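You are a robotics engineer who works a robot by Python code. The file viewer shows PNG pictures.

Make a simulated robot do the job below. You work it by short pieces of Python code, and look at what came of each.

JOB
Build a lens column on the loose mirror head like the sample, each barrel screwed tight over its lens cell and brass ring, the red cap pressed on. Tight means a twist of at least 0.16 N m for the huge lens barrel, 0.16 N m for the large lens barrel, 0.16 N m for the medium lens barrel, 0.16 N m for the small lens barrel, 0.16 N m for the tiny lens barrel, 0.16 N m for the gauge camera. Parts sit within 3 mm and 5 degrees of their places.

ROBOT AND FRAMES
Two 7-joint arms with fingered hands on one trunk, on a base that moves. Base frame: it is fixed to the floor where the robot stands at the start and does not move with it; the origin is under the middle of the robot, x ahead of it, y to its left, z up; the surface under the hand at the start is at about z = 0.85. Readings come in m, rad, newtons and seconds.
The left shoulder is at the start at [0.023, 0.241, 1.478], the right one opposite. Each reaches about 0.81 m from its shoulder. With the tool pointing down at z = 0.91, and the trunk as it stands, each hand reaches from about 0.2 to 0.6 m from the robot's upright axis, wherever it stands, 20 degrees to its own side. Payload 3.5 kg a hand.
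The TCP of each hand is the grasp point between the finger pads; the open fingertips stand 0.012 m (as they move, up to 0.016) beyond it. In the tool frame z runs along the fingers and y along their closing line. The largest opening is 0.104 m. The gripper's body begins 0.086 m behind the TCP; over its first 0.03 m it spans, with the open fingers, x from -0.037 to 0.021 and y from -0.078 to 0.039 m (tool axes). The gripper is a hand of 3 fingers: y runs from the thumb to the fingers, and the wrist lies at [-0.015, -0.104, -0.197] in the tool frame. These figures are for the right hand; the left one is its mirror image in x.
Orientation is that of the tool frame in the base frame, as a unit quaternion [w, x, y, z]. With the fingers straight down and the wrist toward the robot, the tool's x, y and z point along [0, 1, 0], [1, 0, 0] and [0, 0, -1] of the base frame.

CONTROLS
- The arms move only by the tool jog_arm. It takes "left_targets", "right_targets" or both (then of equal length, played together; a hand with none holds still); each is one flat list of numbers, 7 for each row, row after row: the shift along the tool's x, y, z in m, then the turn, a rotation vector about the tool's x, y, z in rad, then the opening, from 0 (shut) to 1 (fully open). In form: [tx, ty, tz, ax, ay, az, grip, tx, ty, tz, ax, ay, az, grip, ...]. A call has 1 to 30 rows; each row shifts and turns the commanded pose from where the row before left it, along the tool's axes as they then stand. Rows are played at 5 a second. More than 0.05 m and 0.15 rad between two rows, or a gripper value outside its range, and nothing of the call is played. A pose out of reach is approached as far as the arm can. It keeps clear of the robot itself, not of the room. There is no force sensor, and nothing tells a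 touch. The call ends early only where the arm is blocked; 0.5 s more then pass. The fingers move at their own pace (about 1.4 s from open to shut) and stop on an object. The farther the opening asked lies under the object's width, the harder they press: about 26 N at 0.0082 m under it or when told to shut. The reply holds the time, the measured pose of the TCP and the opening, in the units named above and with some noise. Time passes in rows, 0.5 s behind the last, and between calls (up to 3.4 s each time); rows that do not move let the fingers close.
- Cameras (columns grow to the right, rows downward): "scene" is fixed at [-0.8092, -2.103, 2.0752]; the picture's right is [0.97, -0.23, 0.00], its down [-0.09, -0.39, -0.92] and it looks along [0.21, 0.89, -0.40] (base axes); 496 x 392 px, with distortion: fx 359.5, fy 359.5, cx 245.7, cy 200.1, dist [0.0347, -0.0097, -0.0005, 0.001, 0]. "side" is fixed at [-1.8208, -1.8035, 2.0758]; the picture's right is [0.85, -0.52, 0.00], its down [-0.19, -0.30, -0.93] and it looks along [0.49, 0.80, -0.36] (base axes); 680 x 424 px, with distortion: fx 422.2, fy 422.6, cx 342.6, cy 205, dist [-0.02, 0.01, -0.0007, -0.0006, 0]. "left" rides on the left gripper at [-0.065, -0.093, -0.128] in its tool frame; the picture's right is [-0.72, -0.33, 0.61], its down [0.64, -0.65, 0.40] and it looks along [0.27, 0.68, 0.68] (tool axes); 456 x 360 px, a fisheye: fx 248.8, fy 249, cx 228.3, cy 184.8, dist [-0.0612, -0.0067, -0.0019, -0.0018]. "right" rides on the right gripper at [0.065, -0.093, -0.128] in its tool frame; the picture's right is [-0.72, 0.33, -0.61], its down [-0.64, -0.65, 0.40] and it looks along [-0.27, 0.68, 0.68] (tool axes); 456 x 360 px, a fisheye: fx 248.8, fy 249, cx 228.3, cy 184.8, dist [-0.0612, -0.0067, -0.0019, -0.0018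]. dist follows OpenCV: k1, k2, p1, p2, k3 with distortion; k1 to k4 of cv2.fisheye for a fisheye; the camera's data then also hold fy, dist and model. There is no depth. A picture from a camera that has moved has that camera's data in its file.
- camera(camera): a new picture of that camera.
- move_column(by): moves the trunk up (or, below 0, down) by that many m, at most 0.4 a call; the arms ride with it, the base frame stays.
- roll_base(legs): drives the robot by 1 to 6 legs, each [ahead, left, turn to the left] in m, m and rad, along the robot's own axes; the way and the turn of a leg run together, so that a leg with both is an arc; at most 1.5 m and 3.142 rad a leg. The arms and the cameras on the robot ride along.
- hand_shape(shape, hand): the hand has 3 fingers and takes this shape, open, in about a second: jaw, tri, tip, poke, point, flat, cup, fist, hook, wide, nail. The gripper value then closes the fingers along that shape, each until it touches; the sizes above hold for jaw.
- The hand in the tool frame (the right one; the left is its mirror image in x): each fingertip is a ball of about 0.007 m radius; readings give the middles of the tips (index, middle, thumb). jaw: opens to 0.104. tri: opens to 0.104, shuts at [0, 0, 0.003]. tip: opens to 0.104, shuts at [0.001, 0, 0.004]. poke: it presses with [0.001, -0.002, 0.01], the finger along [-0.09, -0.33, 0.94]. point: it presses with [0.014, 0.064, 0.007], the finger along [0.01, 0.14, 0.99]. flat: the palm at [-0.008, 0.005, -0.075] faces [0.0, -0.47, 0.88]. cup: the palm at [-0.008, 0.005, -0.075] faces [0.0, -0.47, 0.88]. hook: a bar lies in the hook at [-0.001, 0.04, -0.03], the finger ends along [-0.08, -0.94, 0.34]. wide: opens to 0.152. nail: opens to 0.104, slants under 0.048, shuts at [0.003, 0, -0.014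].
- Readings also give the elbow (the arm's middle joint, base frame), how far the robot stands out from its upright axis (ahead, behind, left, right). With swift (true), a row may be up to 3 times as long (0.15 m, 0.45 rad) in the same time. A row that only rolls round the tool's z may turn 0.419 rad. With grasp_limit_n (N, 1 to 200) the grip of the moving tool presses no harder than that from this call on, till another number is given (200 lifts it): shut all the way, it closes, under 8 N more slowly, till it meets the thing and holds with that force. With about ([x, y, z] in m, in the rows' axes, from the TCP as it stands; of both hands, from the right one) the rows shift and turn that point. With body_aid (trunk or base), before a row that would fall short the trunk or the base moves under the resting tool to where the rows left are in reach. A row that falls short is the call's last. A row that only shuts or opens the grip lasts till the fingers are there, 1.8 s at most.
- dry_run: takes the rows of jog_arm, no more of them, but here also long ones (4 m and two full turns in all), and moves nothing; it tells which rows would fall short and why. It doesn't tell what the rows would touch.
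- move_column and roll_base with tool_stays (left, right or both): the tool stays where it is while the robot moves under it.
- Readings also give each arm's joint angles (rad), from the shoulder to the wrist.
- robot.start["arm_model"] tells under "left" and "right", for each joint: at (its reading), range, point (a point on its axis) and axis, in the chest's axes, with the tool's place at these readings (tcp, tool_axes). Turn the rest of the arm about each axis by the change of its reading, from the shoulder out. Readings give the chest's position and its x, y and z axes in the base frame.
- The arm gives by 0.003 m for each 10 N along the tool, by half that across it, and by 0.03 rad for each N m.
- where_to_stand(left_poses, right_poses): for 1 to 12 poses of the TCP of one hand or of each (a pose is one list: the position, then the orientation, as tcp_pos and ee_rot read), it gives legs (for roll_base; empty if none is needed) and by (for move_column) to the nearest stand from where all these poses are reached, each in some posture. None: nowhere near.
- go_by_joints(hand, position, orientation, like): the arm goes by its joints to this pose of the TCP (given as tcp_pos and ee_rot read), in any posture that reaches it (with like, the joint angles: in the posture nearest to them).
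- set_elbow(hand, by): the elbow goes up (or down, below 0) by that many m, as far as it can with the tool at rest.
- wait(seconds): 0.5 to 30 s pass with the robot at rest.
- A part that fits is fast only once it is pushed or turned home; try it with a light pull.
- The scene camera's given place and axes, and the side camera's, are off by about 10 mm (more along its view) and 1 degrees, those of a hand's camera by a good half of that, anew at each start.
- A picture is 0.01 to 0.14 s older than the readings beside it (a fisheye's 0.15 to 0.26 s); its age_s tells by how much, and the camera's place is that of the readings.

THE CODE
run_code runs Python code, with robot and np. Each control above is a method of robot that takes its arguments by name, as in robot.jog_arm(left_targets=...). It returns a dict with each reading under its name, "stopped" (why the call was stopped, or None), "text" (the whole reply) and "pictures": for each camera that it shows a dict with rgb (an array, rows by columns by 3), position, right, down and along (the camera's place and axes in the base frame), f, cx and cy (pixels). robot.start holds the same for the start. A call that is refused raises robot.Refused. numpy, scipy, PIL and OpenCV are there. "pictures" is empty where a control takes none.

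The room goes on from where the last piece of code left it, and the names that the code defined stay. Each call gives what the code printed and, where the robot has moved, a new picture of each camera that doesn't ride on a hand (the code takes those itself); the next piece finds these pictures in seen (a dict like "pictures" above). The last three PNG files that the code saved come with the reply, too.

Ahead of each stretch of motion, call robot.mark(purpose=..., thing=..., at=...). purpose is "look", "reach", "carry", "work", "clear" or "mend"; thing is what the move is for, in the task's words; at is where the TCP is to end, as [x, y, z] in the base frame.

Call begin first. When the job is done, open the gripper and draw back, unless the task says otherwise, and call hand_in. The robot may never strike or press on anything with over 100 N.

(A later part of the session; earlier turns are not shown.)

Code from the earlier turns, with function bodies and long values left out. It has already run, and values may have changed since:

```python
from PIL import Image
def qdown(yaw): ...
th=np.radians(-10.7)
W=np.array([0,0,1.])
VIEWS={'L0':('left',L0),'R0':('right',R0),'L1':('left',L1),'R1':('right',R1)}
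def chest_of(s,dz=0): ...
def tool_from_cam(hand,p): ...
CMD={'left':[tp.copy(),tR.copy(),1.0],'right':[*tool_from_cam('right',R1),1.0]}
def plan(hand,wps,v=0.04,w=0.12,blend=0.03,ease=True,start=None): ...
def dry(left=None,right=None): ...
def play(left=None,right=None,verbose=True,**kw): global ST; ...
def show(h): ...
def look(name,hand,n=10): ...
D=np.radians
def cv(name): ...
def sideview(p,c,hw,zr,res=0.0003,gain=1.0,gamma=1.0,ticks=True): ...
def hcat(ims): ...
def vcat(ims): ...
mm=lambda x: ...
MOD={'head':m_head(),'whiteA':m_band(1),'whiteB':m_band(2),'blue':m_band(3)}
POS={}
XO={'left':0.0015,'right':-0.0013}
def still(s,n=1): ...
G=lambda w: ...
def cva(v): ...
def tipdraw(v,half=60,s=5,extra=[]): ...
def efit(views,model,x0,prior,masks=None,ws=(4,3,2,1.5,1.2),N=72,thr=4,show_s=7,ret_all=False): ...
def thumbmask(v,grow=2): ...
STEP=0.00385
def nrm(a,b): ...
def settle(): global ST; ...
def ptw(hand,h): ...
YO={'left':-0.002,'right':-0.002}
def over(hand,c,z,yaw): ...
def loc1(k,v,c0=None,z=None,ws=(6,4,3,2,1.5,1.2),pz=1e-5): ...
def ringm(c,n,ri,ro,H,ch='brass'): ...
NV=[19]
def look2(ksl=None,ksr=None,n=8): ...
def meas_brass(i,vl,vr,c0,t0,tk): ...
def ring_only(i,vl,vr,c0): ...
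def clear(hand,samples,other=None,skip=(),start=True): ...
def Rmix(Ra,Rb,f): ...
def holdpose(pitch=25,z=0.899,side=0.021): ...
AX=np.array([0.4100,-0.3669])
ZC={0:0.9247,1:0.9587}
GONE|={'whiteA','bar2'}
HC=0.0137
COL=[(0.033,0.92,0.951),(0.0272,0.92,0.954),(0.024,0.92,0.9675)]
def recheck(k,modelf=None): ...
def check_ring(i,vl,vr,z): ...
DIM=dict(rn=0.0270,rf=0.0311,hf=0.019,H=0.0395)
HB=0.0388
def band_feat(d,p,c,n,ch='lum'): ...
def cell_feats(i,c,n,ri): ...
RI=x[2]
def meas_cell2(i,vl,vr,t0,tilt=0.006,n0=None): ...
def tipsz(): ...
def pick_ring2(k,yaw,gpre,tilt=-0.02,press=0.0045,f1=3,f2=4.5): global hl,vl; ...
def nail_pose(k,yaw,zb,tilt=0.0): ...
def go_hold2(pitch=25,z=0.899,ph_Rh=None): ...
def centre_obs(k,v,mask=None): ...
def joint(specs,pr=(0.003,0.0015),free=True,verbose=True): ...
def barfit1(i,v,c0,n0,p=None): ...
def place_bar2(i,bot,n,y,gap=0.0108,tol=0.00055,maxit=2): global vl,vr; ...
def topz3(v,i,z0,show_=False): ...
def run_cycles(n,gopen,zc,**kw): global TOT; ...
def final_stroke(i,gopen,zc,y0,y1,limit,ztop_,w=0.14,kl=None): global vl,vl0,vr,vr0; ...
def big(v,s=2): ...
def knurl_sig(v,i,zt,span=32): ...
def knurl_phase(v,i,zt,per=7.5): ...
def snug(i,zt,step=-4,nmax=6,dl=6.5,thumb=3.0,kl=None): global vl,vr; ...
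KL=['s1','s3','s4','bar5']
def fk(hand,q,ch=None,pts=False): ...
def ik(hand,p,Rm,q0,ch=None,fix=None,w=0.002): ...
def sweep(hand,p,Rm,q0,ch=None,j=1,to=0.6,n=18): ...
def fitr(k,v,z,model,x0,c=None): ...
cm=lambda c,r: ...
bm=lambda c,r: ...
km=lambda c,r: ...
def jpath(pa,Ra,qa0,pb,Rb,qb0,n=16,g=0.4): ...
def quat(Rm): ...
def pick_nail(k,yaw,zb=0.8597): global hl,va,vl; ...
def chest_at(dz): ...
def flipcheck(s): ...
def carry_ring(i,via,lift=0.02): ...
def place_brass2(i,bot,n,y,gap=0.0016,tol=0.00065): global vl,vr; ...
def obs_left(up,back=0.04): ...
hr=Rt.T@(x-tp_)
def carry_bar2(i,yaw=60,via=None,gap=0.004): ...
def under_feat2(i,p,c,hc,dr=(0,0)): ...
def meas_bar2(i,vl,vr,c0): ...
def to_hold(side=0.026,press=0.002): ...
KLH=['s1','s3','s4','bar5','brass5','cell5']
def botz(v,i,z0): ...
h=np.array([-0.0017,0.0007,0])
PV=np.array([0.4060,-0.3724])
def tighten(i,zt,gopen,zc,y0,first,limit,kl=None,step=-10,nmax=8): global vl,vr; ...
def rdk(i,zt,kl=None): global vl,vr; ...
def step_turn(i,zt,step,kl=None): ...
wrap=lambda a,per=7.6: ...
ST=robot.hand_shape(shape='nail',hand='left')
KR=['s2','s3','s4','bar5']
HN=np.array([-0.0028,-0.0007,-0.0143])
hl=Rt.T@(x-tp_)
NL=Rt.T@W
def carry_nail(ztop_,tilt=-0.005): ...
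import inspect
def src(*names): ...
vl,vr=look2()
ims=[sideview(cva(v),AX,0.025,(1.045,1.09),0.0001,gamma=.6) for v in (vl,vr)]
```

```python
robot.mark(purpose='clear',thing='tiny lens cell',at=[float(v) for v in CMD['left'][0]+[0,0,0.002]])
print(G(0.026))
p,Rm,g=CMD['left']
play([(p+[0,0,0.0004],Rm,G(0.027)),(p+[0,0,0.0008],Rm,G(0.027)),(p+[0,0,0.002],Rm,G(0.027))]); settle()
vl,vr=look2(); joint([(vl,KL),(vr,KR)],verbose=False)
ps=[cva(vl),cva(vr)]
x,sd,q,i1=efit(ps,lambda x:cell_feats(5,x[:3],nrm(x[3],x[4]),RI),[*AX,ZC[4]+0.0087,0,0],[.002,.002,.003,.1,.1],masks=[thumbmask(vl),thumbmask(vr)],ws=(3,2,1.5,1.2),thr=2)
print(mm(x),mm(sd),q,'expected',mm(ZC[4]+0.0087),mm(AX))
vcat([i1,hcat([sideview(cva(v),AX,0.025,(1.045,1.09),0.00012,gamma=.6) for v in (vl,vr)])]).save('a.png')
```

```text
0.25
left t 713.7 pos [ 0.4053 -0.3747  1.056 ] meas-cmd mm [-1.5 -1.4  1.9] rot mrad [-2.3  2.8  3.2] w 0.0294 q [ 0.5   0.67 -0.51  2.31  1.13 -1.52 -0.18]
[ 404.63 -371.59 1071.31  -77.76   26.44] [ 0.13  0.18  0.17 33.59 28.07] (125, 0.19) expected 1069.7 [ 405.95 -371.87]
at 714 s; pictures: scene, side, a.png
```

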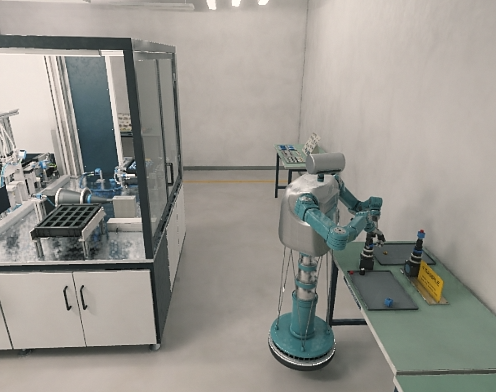

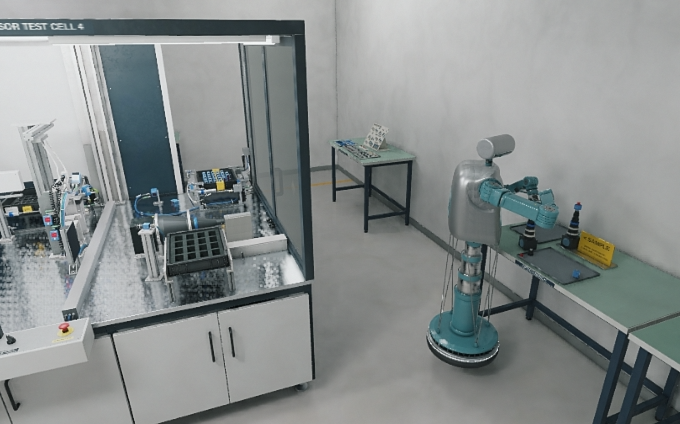

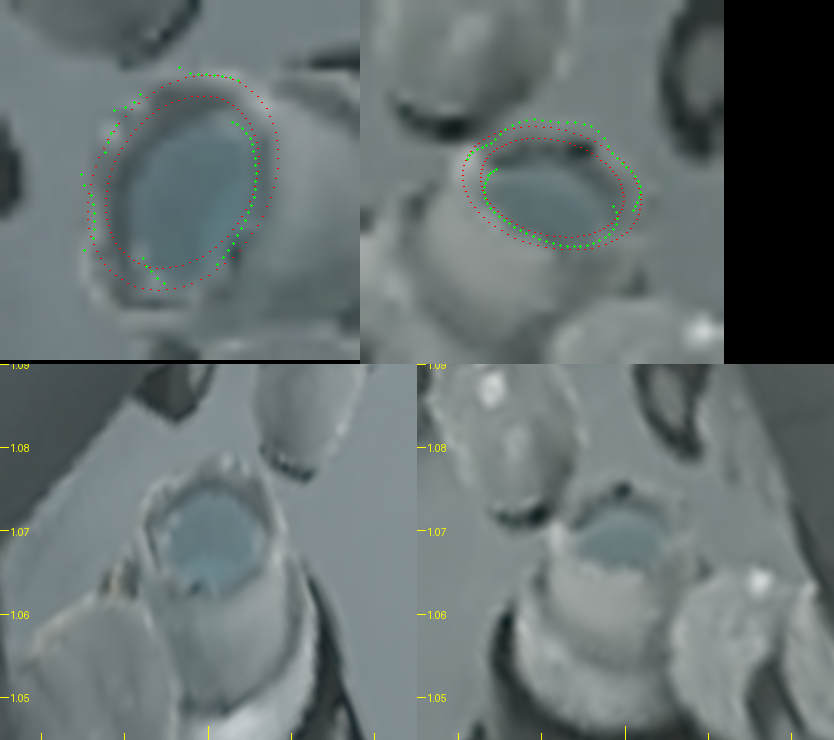

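```python
for a,b,z0 in (('L173','R173',1.0728),(vl,vr,1.069)):
    ps=[cva(a),cva(b)]
    x,sd,q,i1=efit(ps,lambda x:[(x[:3],W,x[3],-1,'all','blue')],[*AX,z0,0.0059],[.002,.002,.003,.001],masks=[thumbmask(a),thumbmask(b)],ws=(3,2,1.5,1.2),thr=2)
    print(a,b,mm(x),mm(sd),q)
i1.save('a.png')
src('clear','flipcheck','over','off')
print(GONE, COL)
```

```text
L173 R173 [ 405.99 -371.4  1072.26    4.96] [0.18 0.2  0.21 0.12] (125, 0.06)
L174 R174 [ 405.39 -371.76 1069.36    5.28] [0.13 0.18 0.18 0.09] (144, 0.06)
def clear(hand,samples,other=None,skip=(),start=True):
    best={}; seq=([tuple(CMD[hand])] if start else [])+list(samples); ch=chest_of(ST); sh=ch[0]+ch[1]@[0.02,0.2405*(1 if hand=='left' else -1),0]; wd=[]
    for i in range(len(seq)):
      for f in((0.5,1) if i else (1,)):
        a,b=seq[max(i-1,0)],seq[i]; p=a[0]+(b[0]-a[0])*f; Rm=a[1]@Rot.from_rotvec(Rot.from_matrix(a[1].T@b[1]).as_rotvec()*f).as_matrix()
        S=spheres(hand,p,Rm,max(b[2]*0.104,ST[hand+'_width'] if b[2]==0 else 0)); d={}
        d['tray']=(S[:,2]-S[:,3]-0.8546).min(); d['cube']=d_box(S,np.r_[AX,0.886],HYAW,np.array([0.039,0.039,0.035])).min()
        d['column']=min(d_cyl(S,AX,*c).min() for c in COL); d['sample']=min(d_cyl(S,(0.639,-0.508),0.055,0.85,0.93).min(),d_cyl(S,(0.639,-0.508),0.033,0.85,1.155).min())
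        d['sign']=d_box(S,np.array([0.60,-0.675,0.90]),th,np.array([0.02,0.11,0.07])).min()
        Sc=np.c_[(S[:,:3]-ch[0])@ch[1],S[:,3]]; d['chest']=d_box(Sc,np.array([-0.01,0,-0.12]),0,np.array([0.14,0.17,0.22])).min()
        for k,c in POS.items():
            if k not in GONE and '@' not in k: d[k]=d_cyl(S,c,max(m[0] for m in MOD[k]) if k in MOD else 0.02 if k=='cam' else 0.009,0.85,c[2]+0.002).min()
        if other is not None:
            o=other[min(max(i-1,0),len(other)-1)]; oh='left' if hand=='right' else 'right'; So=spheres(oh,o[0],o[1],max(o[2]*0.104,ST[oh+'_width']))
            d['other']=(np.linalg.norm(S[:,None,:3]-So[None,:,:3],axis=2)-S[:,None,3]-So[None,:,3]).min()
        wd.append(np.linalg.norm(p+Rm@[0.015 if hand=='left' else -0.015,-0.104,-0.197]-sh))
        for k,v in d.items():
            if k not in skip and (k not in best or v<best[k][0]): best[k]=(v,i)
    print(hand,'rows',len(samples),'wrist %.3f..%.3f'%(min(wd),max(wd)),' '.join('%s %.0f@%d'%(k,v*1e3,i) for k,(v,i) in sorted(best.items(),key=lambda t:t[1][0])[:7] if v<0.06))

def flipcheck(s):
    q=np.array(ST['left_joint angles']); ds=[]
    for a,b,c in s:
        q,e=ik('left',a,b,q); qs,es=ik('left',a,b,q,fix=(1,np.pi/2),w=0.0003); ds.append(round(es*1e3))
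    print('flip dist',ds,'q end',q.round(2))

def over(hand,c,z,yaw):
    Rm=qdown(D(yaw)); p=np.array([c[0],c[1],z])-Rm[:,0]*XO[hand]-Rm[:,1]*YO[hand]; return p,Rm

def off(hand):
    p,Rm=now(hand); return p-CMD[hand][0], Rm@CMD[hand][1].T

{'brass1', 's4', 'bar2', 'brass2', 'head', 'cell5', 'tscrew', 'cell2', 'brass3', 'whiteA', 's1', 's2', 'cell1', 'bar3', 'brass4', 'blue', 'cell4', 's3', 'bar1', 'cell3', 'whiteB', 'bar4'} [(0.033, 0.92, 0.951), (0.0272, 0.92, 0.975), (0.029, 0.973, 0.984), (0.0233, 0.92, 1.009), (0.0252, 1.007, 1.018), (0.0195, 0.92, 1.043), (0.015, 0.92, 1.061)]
at 714 s; pictures: a.png
```

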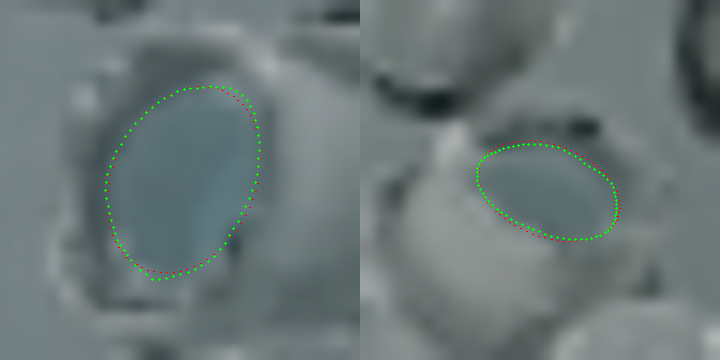

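```python
COL.append((0.0088,0.92,1.070))
KLH=[k for k in KLH if k!='cell5']
YB=-80
ph,Rh=nail_pose('brass5',YB,0.8597+0.016,-0.005)
p=CMD['left'][0]; g=G(0.034)
s=plan('left',[(p+[0,0,0.022],None,g),(np.r_[0.475,-0.372,p[2]+0.02],qdown(D(-108)),g),(np.array([0.555,-0.335,0.96]),qdown(D(-92)),g),(ph+[0,-0.003,0.02],Rh,g),(ph,Rh,g)],v=0.035,blend=0.025)
clear('left',[(a+[0,0,0.015],b,c) for a,b,c in s],[CMD['right']],start=False); dry(s); flipcheck(s)
print([(round(np.hypot(*(q[0][:2]-AX))*1e3),round(q[0][2]*1e3)) for q in s])
```

```text
left rows 12 wrist 0.283..0.428 brass5 7@11 tray 10@11 column 11@1
dry every row is in reach
flip dist [53, 49, 45, 41, 39, 37, 36, 34, 31, 30, 31, 33] q end [ 0.02  0.81 -0.18  1.65  1.12 -0.88 -0.57]
[(3, 1072), (33, 1075), (65, 1070), (88, 1048), (108, 1021), (128, 993), (149, 966), (171, 943), (195, 921), (220, 899), (240, 875), (241, 861)]
at 714 s; pictures: scene, side
```

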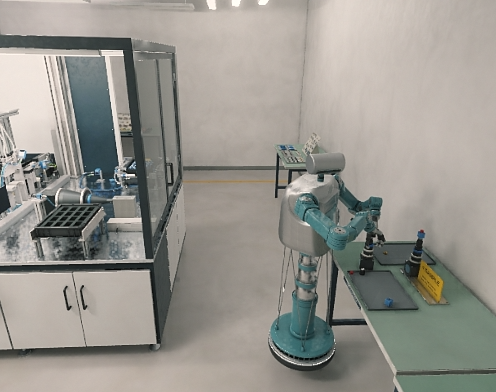

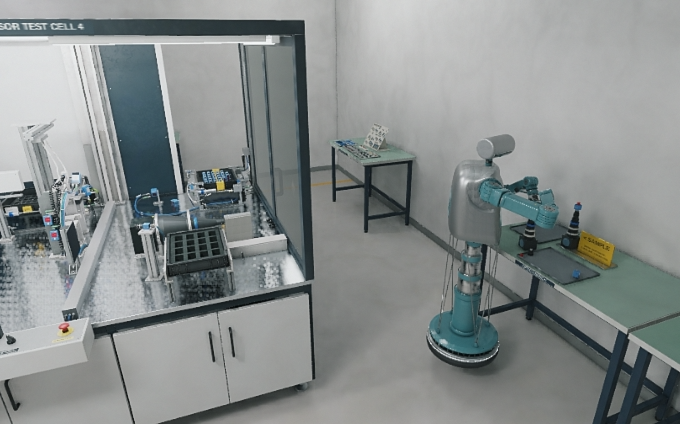

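```python
robot.mark(purpose='reach',thing='brass ring for the tiny lens barrel',at=[float(v) for v in nail_pose('brass5',YB,0.8597)[0]])
play(still(s,1)); settle(); tipsz()
NV[0]+=1; v='L%d'%NV[0]; look(v,'left'); x,im=loc1('brass5',v,z=0.8625); print(mm(POS['brass5']))
hcat([im,tipdraw(v,60,6)]).save('a.png'); big(v).save('b.png')
```

```text
left t 717.2 pos [ 0.6197 -0.2603  0.8628] meas-cmd mm [-0.3 -0.2  1.4] rot mrad [-2.4  5.4  0.4] w 0.0342 q [ 0.02  0.8  -0.16  1.65  1.13 -0.9  -0.58]
TCP z 863.0 w 0.0342 tips [[-1.9, 24.2, -14.1], [9.5, -3.6, -46.4], [-1.3, -25.0, -15.5]] tip z [877.3 909.3 878.4]
brass5 L175 [ 616.71 -258.79  862.5 ] (105, 0.18)
[ 617.1  -259.86  861.66]
at 718 s; pictures: scene, side, a.png, b.png
```

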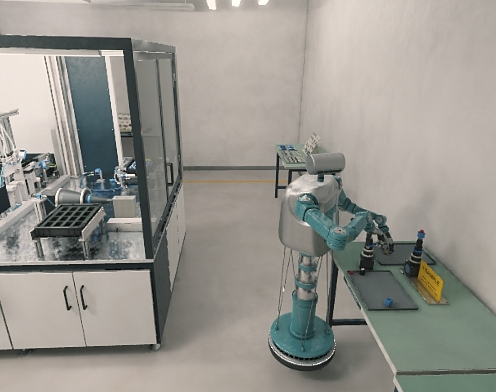

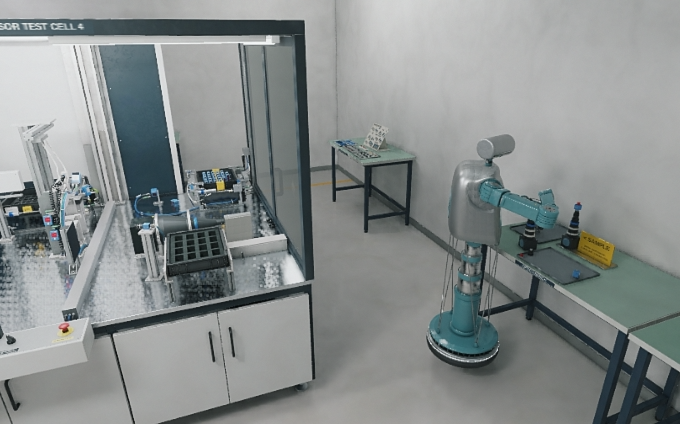

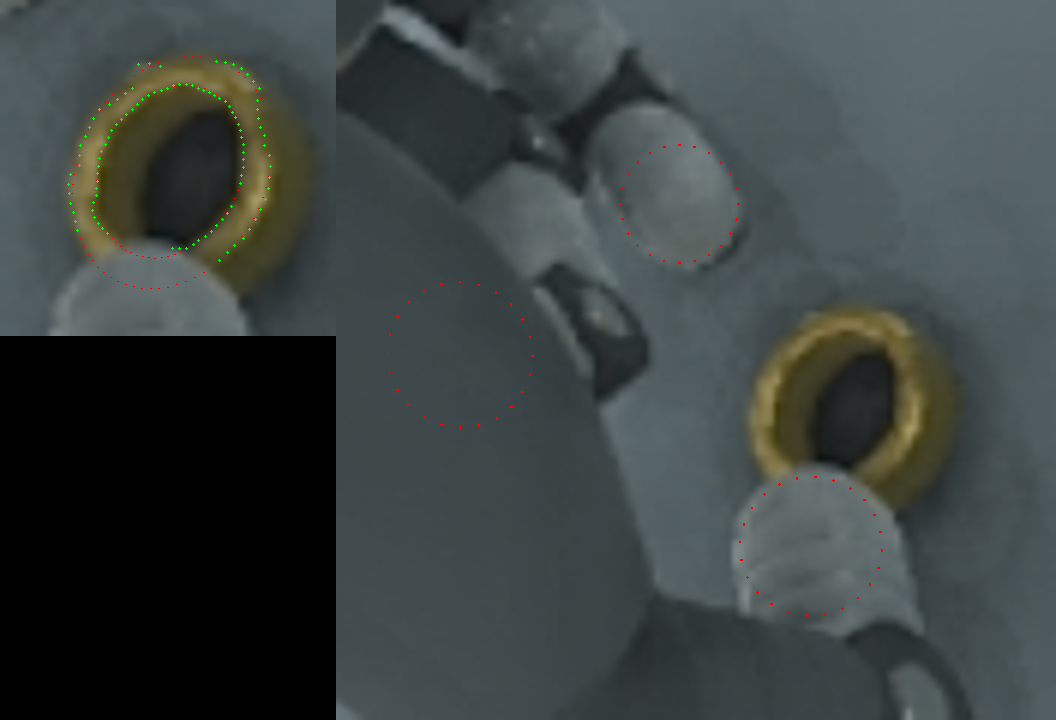

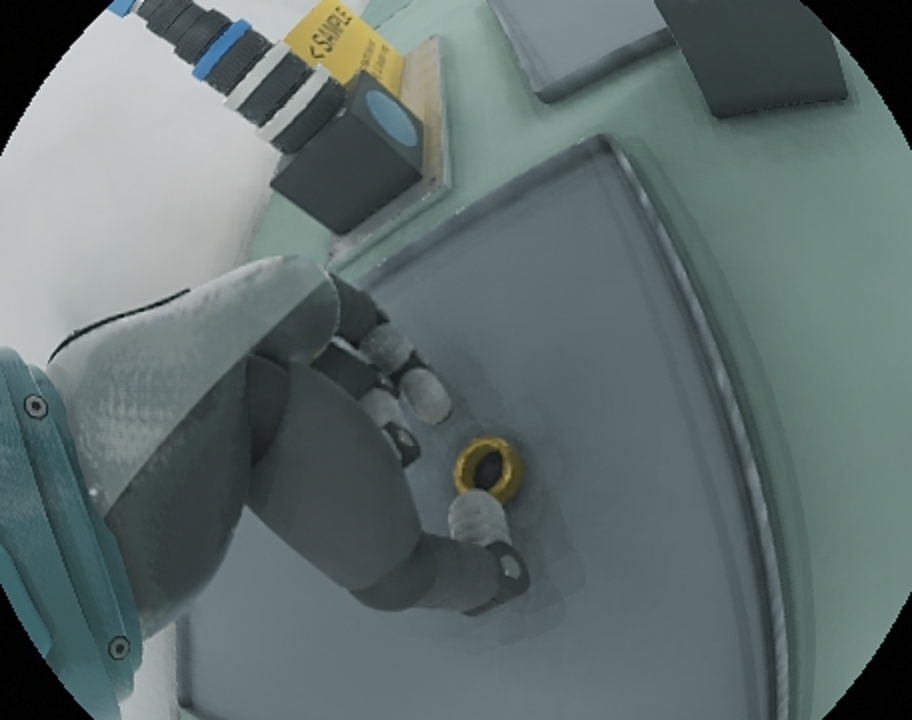

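```python
POS['brass5']=np.array([0.6168,-0.2590,0.8625]); HN=np.array([-0.0023,-0.0007,-0.0146])
pick_nail('brass5',YB)
robot.mark(purpose='carry',thing='brass ring for the tiny lens barrel',at=[float(AX[0]),float(AX[1]),1.052])
p=CMD['left'][0]
play(still(plan('left',[(p+[0,0,0.014],None,None)],v=0.006,ease=False),1)); settle(); tipsz()
hh,im2=recheck('brass5')
hcat([Image.open('a.png').resize((528,360)),im2,tipdraw('L%d'%NV[0],50,4)]).save('a.png')
```

```text
left t 718.7 pos [ 0.6191 -0.2592  0.8458] meas-cmd mm [-0.5 -0.   2.3] rot mrad [-7.   0.2  0.3] w 0.034 q [ 0.01  0.78 -0.18  1.61  1.12 -0.86 -0.62]
TCP z 845.8 w 0.034 tips [[-1.9, 24.2, -14.1], [9.5, -3.6, -46.4], [-1.3, -25.0, -15.5]] tip z [860.1 892.2 861. ]
left t 719.5 pos [ 0.6192 -0.2591  0.846 ] meas-cmd mm [-0.3  0.   2.6] rot mrad [-6.6  0.   0.6] w 0.0245 q [ 0.01  0.78 -0.18  1.61  1.12 -0.86 -0.62]
TCP z 846.0 w 0.0245 tips [[-1.8, 16.7, -13.0], [9.5, -3.6, -46.4], [-1.7, -20.1, -15.0]] tip z [859.2 892.4 860.8]
brass5 L176 [ 616.38 -258.15  862.2 ] (103, 0.18)
ring in tool [ -2.57  -1.28 -16.17]
left t 720.7 pos [ 0.6189 -0.2583  0.8592] meas-cmd mm [-0.6  0.9  1.7] rot mrad [-5.2  0.9  1.5] w 0.019 q [ 0.    0.8  -0.17  1.65  1.12 -0.88 -0.58]
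TCP z 859.1 w 0.0191 tips [[-3.1, 17.1, -14.8], [8.8, -2.6, -57.1], [-2.6, -18.1, -15.0]] tip z [874.1 916.2 873.9]
brass5 [ 615.21 -256.97  875.27] (98, 0.16) in tool [ -3.31  -1.93 -16.18] level in tool [3.54 9.45]
shift in tool [-0.75 -0.65 -0.01]
at 721 s; pictures: scene, side, a.png
```

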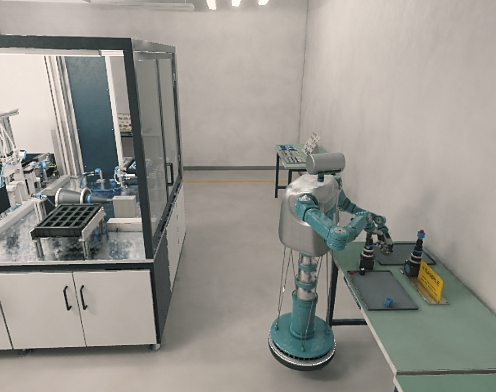

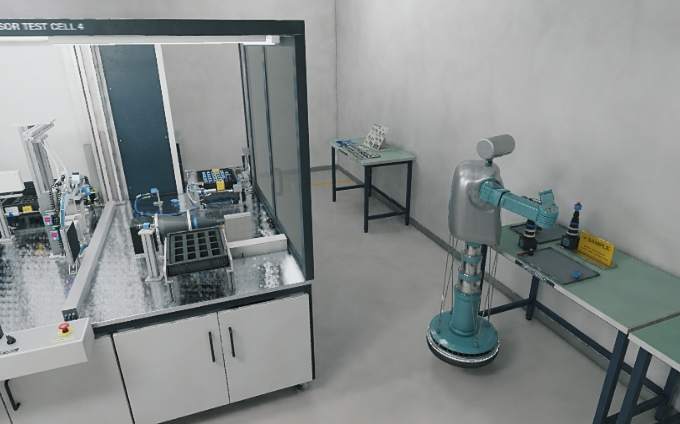

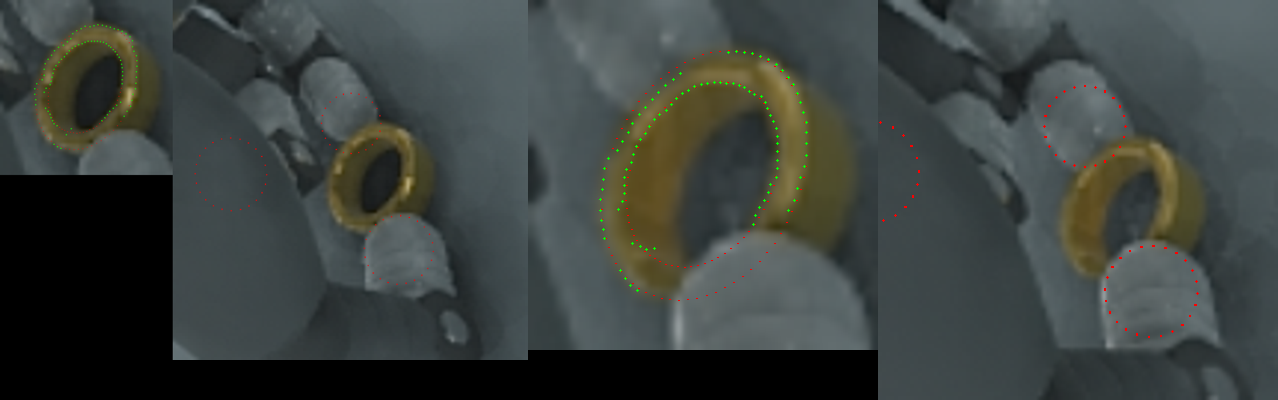

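```python
v='L%d'%NV[0]; d=STEP*4
for vv,c0 in (('L176',np.array([0.6164,-0.2582,0.8622])),(v,ptw('left',hh))):
    x,sd,q,im=efit([cv(vv)],lambda x:ringm(x[:3],nrm(x[3],x[4]),0.0246-d,0.0273-d,0.008),[*c0,0,0],[.003,.003,.002,.2,.2],masks=[thumbmask(vv)],ws=(4,3,2,1.5,1.2),thr=2)
    tp_,Rt=tool_from_cam('left',VIEWS[vv][1]); print(vv,mm(x),mm(sd),q,'in tool',mm(Rt.T@(x[:3]-tp_)),mm(Rt.T@nrm(x[3],x[4])))
im.save('a.png')
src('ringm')
```

```text
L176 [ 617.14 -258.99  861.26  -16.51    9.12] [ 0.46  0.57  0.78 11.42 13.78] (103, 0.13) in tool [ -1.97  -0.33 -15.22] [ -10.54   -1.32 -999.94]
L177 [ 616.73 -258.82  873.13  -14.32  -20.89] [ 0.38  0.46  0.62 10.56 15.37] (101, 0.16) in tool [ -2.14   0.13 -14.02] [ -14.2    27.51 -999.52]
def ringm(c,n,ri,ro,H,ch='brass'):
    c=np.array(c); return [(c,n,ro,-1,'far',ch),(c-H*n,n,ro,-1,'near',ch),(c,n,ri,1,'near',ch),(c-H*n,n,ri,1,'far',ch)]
at 721 s; pictures: a.png
```

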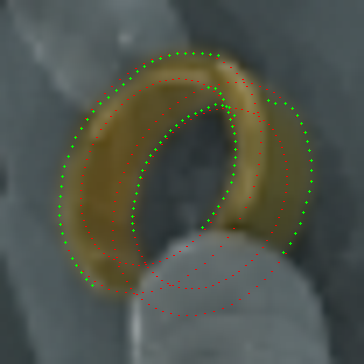

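```python
hl=np.array([-0.0026,-0.0006,-0.0150]); KLH=[k for k in KLH if k!='brass5']
s=carry_nail(ZC[4]+0.0087+0.0035+0.008)
```

```text
left rows 15 wrist 0.283..0.421 column 3@14 tray 22@0
dry every row is in reach
flip dist [31, 31, 32, 34, 36, 38, 38, 39, 40, 42, 45, 48, 52, 53, 53] q end [ 0.52  0.66 -0.49  2.31  1.15 -1.55 -0.18]
[(239, 873), (220, 892), (197, 909), (175, 925), (153, 942), (136, 964), (121, 989), (106, 1015), (92, 1040), (78, 1065), (57, 1081), (30, 1084), (3, 1081), (2, 1070), (2, 1066)]
at 721 s; pictures: scene, side
```

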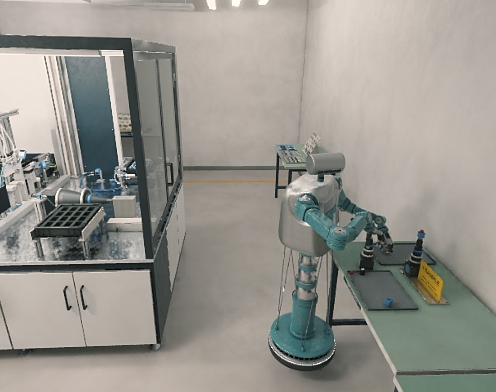

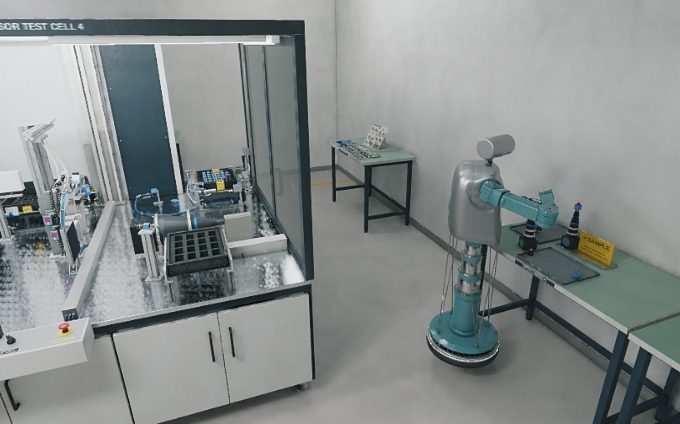

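```python
play(still(s,1)); settle(); show('left'); print(ST['left_width'])
vl,vr=look2(); joint([(vl,KL),(vr,KR)],verbose=False)
bot,n,y=meas_brass(5,vl,vr,ptw('left',hl),np.r_[AX,ZC[4]+0.0087],'bar4'); print(mm(AX))
hcat([Image.open('a.png'),vcat([sideview(cva(v),AX,0.025,(1.05,1.095),0.00012,gamma=.6) for v in (vl,vr)])]).save('a.png')
```

```text
left t 724.6 pos [ 0.4086 -0.3727  1.0644] meas-cmd mm [ 0.6  0.4 -1.1] rot mrad [ 1.  -1.3  6. ] w 0.0191 q [ 0.52  0.65 -0.48  2.32  1.14 -1.56 -0.17]
left t 725.1 pos [ 0.4088 -0.3725  1.0644] meas-cmd mm [ 0.8  0.6 -1.1] rot mrad [ 1.  -1.   6.4] w 0.0185 q [ 0.52  0.65 -0.48  2.32  1.14 -1.56 -0.17]
0.0185
ring top [ 405.88 -370.78 1080.87] tilt [-12.13   1.94] (174, 0.2) cell [ 405.77 -371.05 1069.85] (61, 0.11) bottom-target [0.21 0.25 3.02]
[ 405.78 -371.75]
at 725 s; pictures: scene, side, a.png
```

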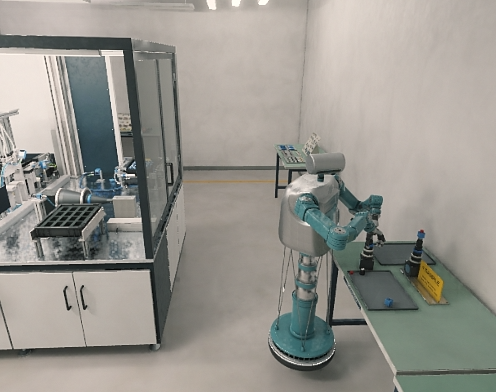

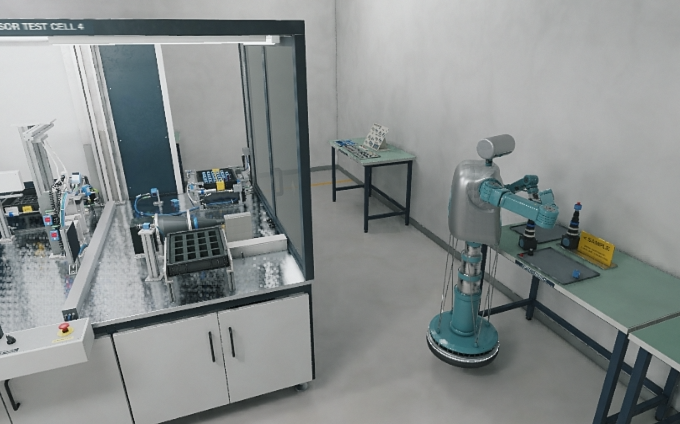

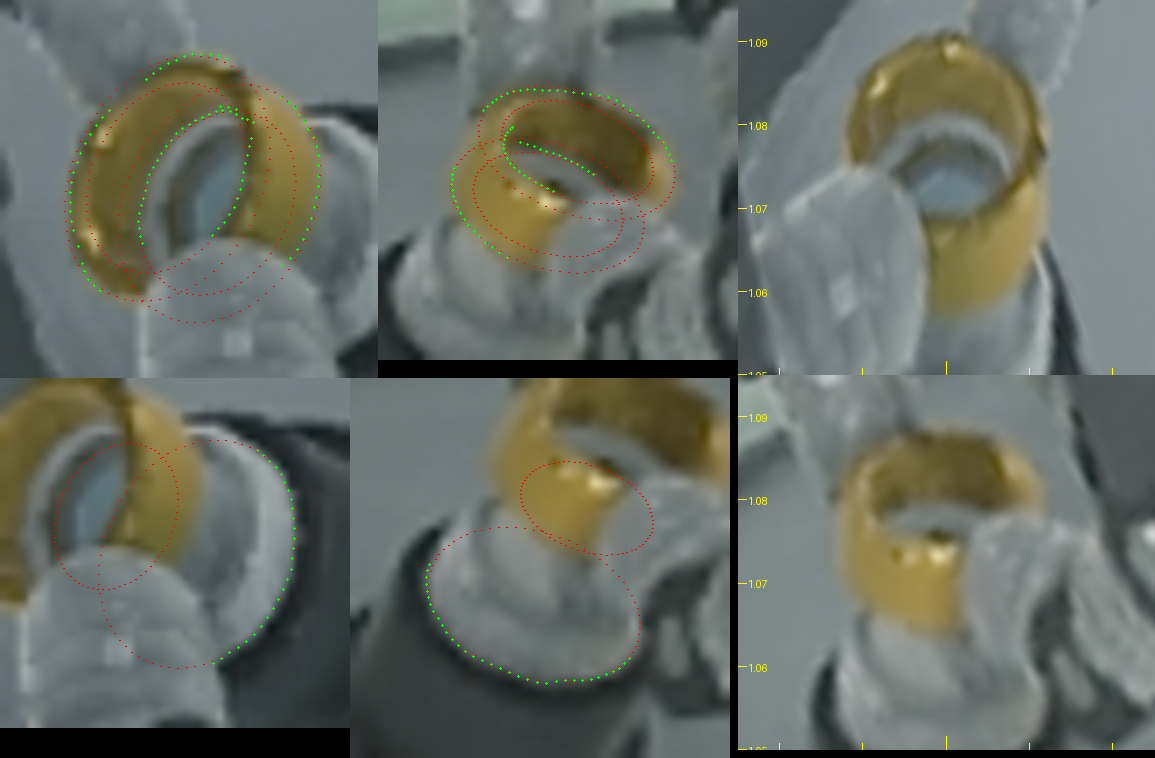

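```python
p,Rm,g=CMD['left']; a=p+[-0.0003,-0.0004,-0.0006]; b=np.r_[a[:2],p[2]-0.003-0.0090]
play(still([(a,Rm,g)]+plan('left',[(b,None,None)],v=0.0025,ease=False,start=(a,Rm,g)),1),verbose=False); settle(); show('left')
vl,vr=look2(); joint([(vl,KL),(vr,KR)],verbose=False); xx=ring_only(5,vl,vr,np.r_[AX,ZC[4]+0.010]); print('above seat',mm(xx[2]-ZC[4]-0.009),mm(xx[:2]-AX))
vcat([Image.open('a.png'),hcat([sideview(cva(v),AX,0.025,(1.045,1.09),0.00012,gamma=.6) for v in (vl,vr)])]).save('a.png')
```

```text
left t 727.1 pos [ 0.4077 -0.3741  1.0538] meas-cmd mm [-0.  -0.6  0.2] rot mrad [ 1.1 -0.5  5.6] w 0.0186 q [ 0.49  0.65 -0.5   2.31  1.12 -1.53 -0.19]
ring top [ 405.91 -371.53 1070.37] tilt [-35.64 -21.09] (136, 0.17)
above seat 0.37 [0.07 0.4 ]
at 727 s; pictures: scene, side, a.png
```

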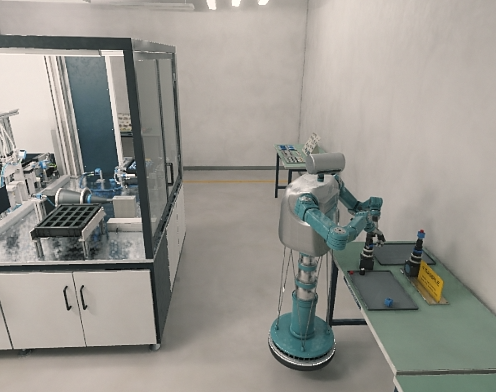

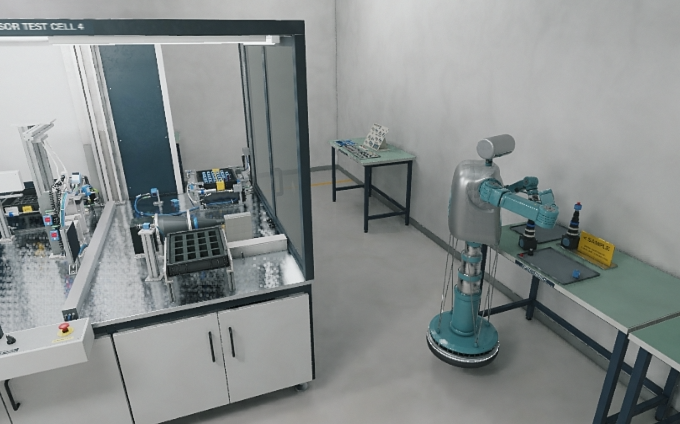

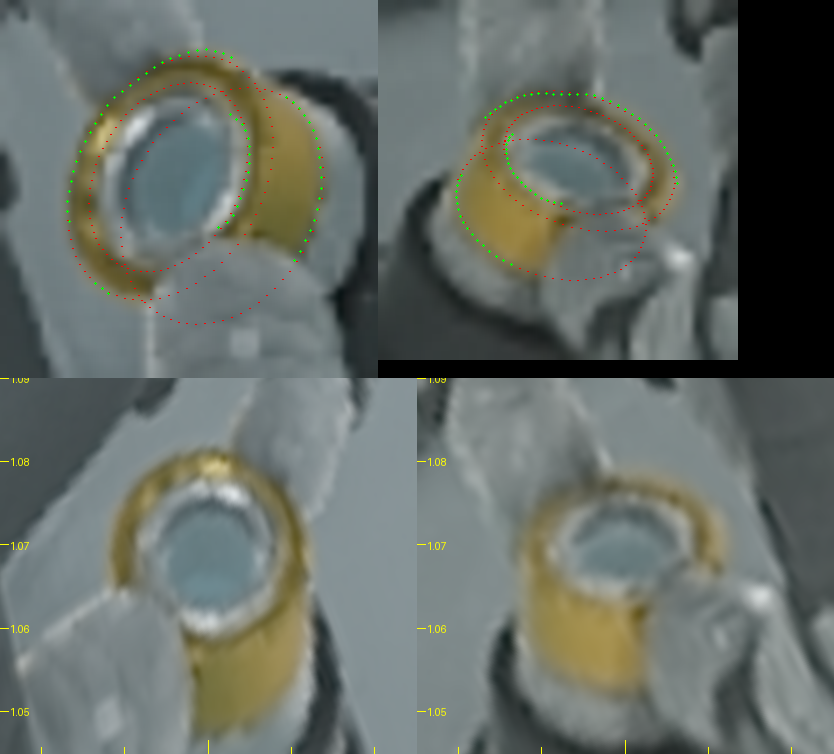

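```python
p,Rm,g=CMD['left']
robot.mark(purpose='clear',thing='brass ring for the tiny lens barrel',at=[float(v) for v in p+[0,0,0.04]])
g=G(0.038)
play([(p,Rm,g)]+plan('left',[(p+[0,0,0.04],None,G(0.05))],v=0.018,start=(p,Rm,g)),grasp_limit_n=10)
ST=robot.hand_shape(shape='jaw',hand='left'); CMD['left'][2]=1.0
vl,vr=look2(); joint([(vl,KL),(vr,KR)],verbose=False); check_ring(5,vl,vr,ZC[4]+0.009)
COL.append((0.0125,0.92,1.0705))
print(hr,h,PV,XO,YO,th, MOD['bar5']); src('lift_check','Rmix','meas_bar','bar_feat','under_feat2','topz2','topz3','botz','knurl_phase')
```

```text
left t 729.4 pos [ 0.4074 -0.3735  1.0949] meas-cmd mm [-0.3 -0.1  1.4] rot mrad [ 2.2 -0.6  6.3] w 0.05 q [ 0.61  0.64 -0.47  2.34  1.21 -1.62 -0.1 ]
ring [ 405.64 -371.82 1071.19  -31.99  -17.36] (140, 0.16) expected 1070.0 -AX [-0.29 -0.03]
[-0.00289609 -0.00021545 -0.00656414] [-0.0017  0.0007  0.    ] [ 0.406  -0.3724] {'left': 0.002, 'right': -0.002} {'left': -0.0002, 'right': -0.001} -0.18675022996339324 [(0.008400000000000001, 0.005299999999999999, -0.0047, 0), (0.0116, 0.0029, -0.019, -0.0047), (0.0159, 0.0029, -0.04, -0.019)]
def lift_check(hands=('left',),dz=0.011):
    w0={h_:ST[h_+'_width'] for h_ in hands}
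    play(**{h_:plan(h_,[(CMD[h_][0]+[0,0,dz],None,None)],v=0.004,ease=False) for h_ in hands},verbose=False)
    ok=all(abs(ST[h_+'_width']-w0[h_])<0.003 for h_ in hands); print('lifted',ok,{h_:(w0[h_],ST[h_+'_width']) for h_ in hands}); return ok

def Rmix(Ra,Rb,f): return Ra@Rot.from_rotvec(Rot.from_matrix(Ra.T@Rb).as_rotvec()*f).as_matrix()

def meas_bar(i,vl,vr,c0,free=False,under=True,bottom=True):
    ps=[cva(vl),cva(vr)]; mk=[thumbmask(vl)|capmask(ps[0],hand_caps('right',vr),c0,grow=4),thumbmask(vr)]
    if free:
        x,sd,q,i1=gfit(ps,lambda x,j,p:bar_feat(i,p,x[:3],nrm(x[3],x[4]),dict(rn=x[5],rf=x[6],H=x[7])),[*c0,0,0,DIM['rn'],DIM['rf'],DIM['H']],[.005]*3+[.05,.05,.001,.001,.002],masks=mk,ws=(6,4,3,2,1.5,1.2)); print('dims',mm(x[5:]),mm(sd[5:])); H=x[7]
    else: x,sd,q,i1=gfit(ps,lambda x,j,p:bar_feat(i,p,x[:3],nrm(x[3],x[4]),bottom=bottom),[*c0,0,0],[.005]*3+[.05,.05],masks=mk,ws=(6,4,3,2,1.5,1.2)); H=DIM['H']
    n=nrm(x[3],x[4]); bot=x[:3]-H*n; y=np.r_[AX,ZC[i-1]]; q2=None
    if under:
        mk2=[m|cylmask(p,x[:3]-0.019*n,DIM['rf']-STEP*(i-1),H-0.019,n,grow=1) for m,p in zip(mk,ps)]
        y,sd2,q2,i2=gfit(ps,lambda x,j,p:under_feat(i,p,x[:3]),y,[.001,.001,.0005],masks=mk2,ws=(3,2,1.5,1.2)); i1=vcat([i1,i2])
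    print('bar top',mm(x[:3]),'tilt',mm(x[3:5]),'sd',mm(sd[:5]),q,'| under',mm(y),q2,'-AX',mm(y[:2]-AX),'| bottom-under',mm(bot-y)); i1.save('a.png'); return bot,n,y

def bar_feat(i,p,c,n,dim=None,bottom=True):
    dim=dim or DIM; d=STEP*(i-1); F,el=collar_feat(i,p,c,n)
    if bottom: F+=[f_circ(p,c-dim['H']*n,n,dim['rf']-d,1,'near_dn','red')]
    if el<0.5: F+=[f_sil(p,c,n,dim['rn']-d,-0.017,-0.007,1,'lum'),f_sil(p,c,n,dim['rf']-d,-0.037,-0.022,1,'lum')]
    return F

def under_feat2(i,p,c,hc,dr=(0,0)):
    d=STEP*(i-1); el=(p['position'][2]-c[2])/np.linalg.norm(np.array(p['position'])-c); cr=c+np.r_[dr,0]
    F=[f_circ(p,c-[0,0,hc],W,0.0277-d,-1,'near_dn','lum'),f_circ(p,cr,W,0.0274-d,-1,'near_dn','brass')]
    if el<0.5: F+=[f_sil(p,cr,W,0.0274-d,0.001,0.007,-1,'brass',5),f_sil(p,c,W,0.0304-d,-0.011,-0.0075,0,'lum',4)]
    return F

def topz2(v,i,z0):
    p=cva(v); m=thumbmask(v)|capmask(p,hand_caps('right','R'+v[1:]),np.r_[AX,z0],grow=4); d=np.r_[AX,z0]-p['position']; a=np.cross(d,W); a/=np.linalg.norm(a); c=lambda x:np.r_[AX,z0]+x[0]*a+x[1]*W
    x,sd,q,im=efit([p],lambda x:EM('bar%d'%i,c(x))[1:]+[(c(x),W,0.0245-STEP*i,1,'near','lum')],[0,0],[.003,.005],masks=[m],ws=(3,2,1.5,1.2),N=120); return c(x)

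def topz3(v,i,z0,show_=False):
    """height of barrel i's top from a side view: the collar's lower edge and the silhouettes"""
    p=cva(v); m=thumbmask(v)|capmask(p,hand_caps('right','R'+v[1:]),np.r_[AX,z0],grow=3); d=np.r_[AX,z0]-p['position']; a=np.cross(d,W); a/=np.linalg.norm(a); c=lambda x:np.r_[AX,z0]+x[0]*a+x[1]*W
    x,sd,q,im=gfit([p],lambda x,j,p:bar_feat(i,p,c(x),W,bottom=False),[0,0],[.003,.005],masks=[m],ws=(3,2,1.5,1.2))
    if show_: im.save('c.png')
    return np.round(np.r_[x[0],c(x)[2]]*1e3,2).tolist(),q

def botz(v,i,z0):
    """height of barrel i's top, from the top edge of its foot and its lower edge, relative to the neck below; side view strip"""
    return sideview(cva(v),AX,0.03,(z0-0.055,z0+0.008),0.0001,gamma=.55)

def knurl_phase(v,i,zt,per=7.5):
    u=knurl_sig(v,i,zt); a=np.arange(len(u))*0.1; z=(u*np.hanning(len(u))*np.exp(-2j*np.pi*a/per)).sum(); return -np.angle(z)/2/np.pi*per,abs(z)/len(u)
at 731 s; pictures: scene, side, a.png
```

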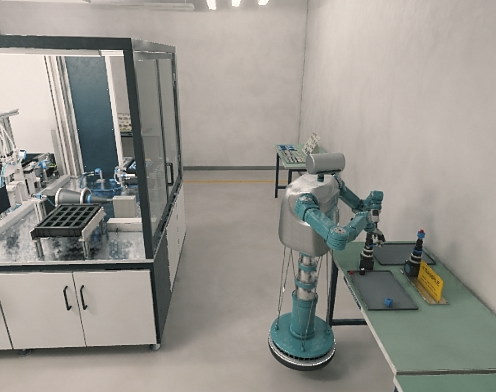

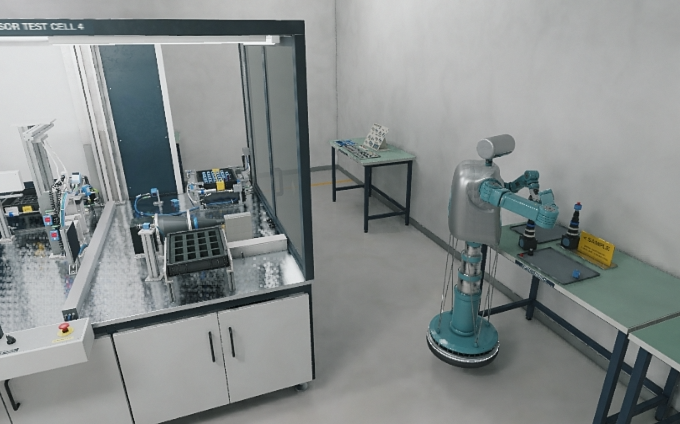

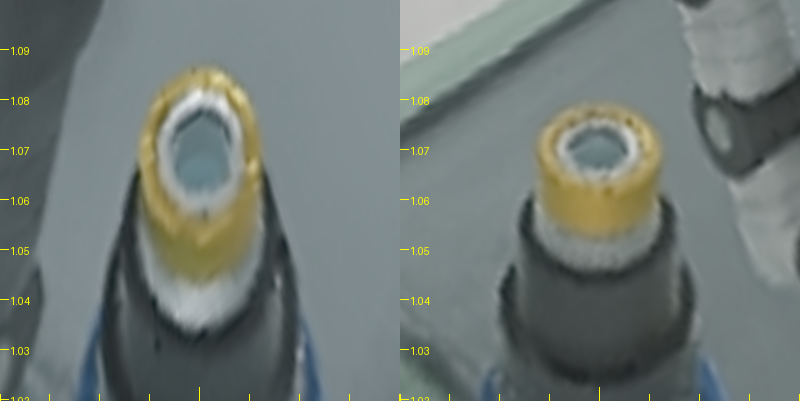

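```python
d=STEP*4; ps=[cva(vl),cva(vr)]
x,sd,q,i1=efit(ps,lambda x:ringm(x[:3],nrm(x[3],x[4]),0.0246-d,0.0273-d,0.008)[:3]+[(x[:3],nrm(x[3],x[4]),0.0246-d,1,'far','brass')],[*AX,ZC[4]+0.009,0,0],[.003,.003,.005,.05,.05],ws=(3,2,1.5,1.2),thr=2); print(mm(x),mm(sd),q); i1.save('a.png')
po,Ro=obs_left(0.07); p,Rm,g=CMD['left']; print(po,Ro.round(2))
sl=plan('left',[(p+[0.02,0.04,0.003],Rmix(Rm,Ro,0.15),1.0),(po+[0.01,0.035,0.06],Rmix(Rm,Ro,0.7),1.0),(po,Ro,1.0)],v=0.035,w=0.13)
for YW in (0,15,30,45):
    pb,Rb=over('right',POS['bar5'],0.8931-0.007+0.022,YW); pr=CMD['right'][0]; gb=G(0.045)
    sr=plan('right',[(np.r_[0.322,-0.49,1.0],qdown(D(YW*0.6)),gb),(pb+[0,-0.003,0.02],Rb,gb),(pb,Rb,gb)],v=0.035)
    clear('right',sr+[(pb-[0,0,0.022],Rb,gb)],sl,skip=('bar5',))
clear('left',sl,sr); dry(sl,sr); flipcheck(sl)
```

```text
[ 405.73 -371.77 1071.04  -19.71  -16.69] [ 0.06  0.06  0.08  9.69 10.13] (284, 0.23)
[ 0.43757705 -0.31385198  0.969     ] [[ 0.2   0.89 -0.42]
 [ 0.37 -0.46 -0.8 ]
 [-0.91  0.   -0.42]]
right rows 8 wrist 0.312..0.381 cube 19@8 tray 20@8 cap 23@8 column 26@7
right rows 8 wrist 0.314..0.390 cube 10@8 column 16@7 tray 20@8 cap 27@8
right rows 8 wrist 0.314..0.405 cube 4@8 column 11@7 tray 20@8 cap 33@8 other 59@1
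right rows 9 wrist 0.314..0.425 cube 1@9 column 12@8 tray 20@9 cap 40@9 other 59@1
left rows 16 wrist 0.266..0.323 column 11@6 cube 43@16 other 48@0
dry every row is in reach
dry every row is in reach
flip dist [46, 33, 23, 16, 11, 6, 2, 2, 6, 9, 6, 2, 9, 16, 23, 26] q end [-0.54  0.05  0.3   2.17  1.29 -0.87  0.08]
at 731 s; pictures: scene, side, a.png
```

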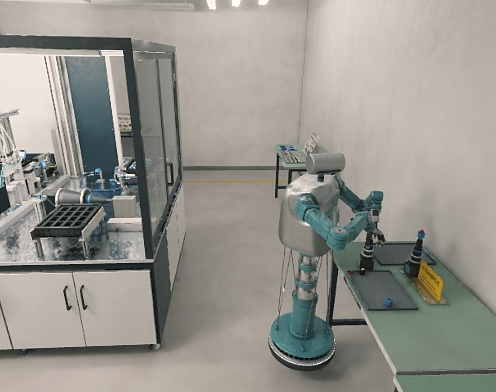

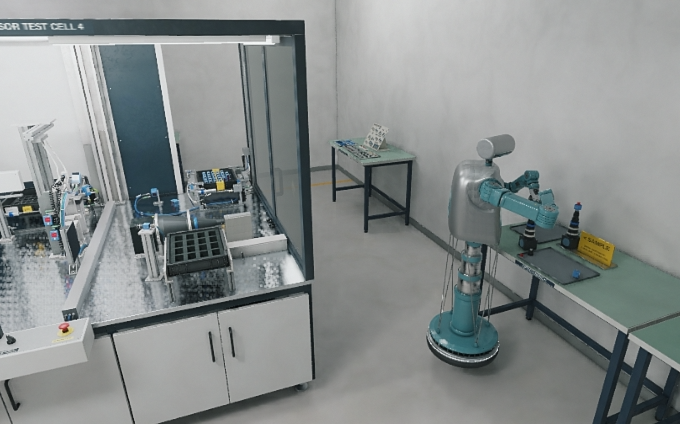

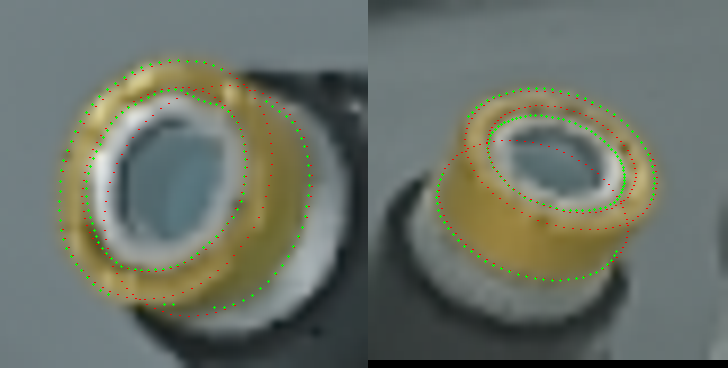

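```python
q0=np.array(ST['left_joint angles']); ch=chest_of(ST)
qf=q0.copy(); qf[1]=np.pi/2; _,_,Pj=fk('left',qf,pts=True); _,_,P0=fk('left',q0,pts=True); print(Pj.round(3)); print(P0.round(3))
sh=Pj[1]; axl=ch[1][:,1]
def sflip(p,Rm):
    wr=p+Rm@[0.015,-0.104,-0.197]; dv=wr-sh; return dv@axl, np.linalg.norm(dv)
for a,b,c in sl: print(np.round(sflip(a,b),3),end=' ')
print(); print(np.round(sflip(*holdpose(25,0.899,0.026)),3))
```

```text
[[ 0.23  -0.125  1.322]
 [ 0.278 -0.078  1.322]
 [ 0.341 -0.014  1.322]
 [ 0.511  0.116  1.324]
 [ 0.541  0.027  1.331]
 [ 0.545 -0.162  1.343]
 [ 0.568 -0.161  1.292]]
[[ 0.23  -0.125  1.322]
 [ 0.278 -0.078  1.322]
 [ 0.343 -0.066  1.26 ]
 [ 0.506 -0.065  1.123]
 [ 0.508 -0.146  1.171]
 [ 0.466 -0.284  1.293]
 [ 0.452 -0.315  1.249]]
[0.004 0.277] [0.034 0.27 ] [0.059 0.267] [0.076 0.266] [0.091 0.267] [0.105 0.269] [0.116 0.271] [0.127 0.275] [0.136 0.279] [0.143 0.284] [0.144 0.29 ] [0.137 0.296] [0.125 0.303] [0.112 0.311] [0.098 0.32 ] [0.092 0.323] 
[0.053 0.383]
at 731 s; pictures: none, as the robot has not moved
```

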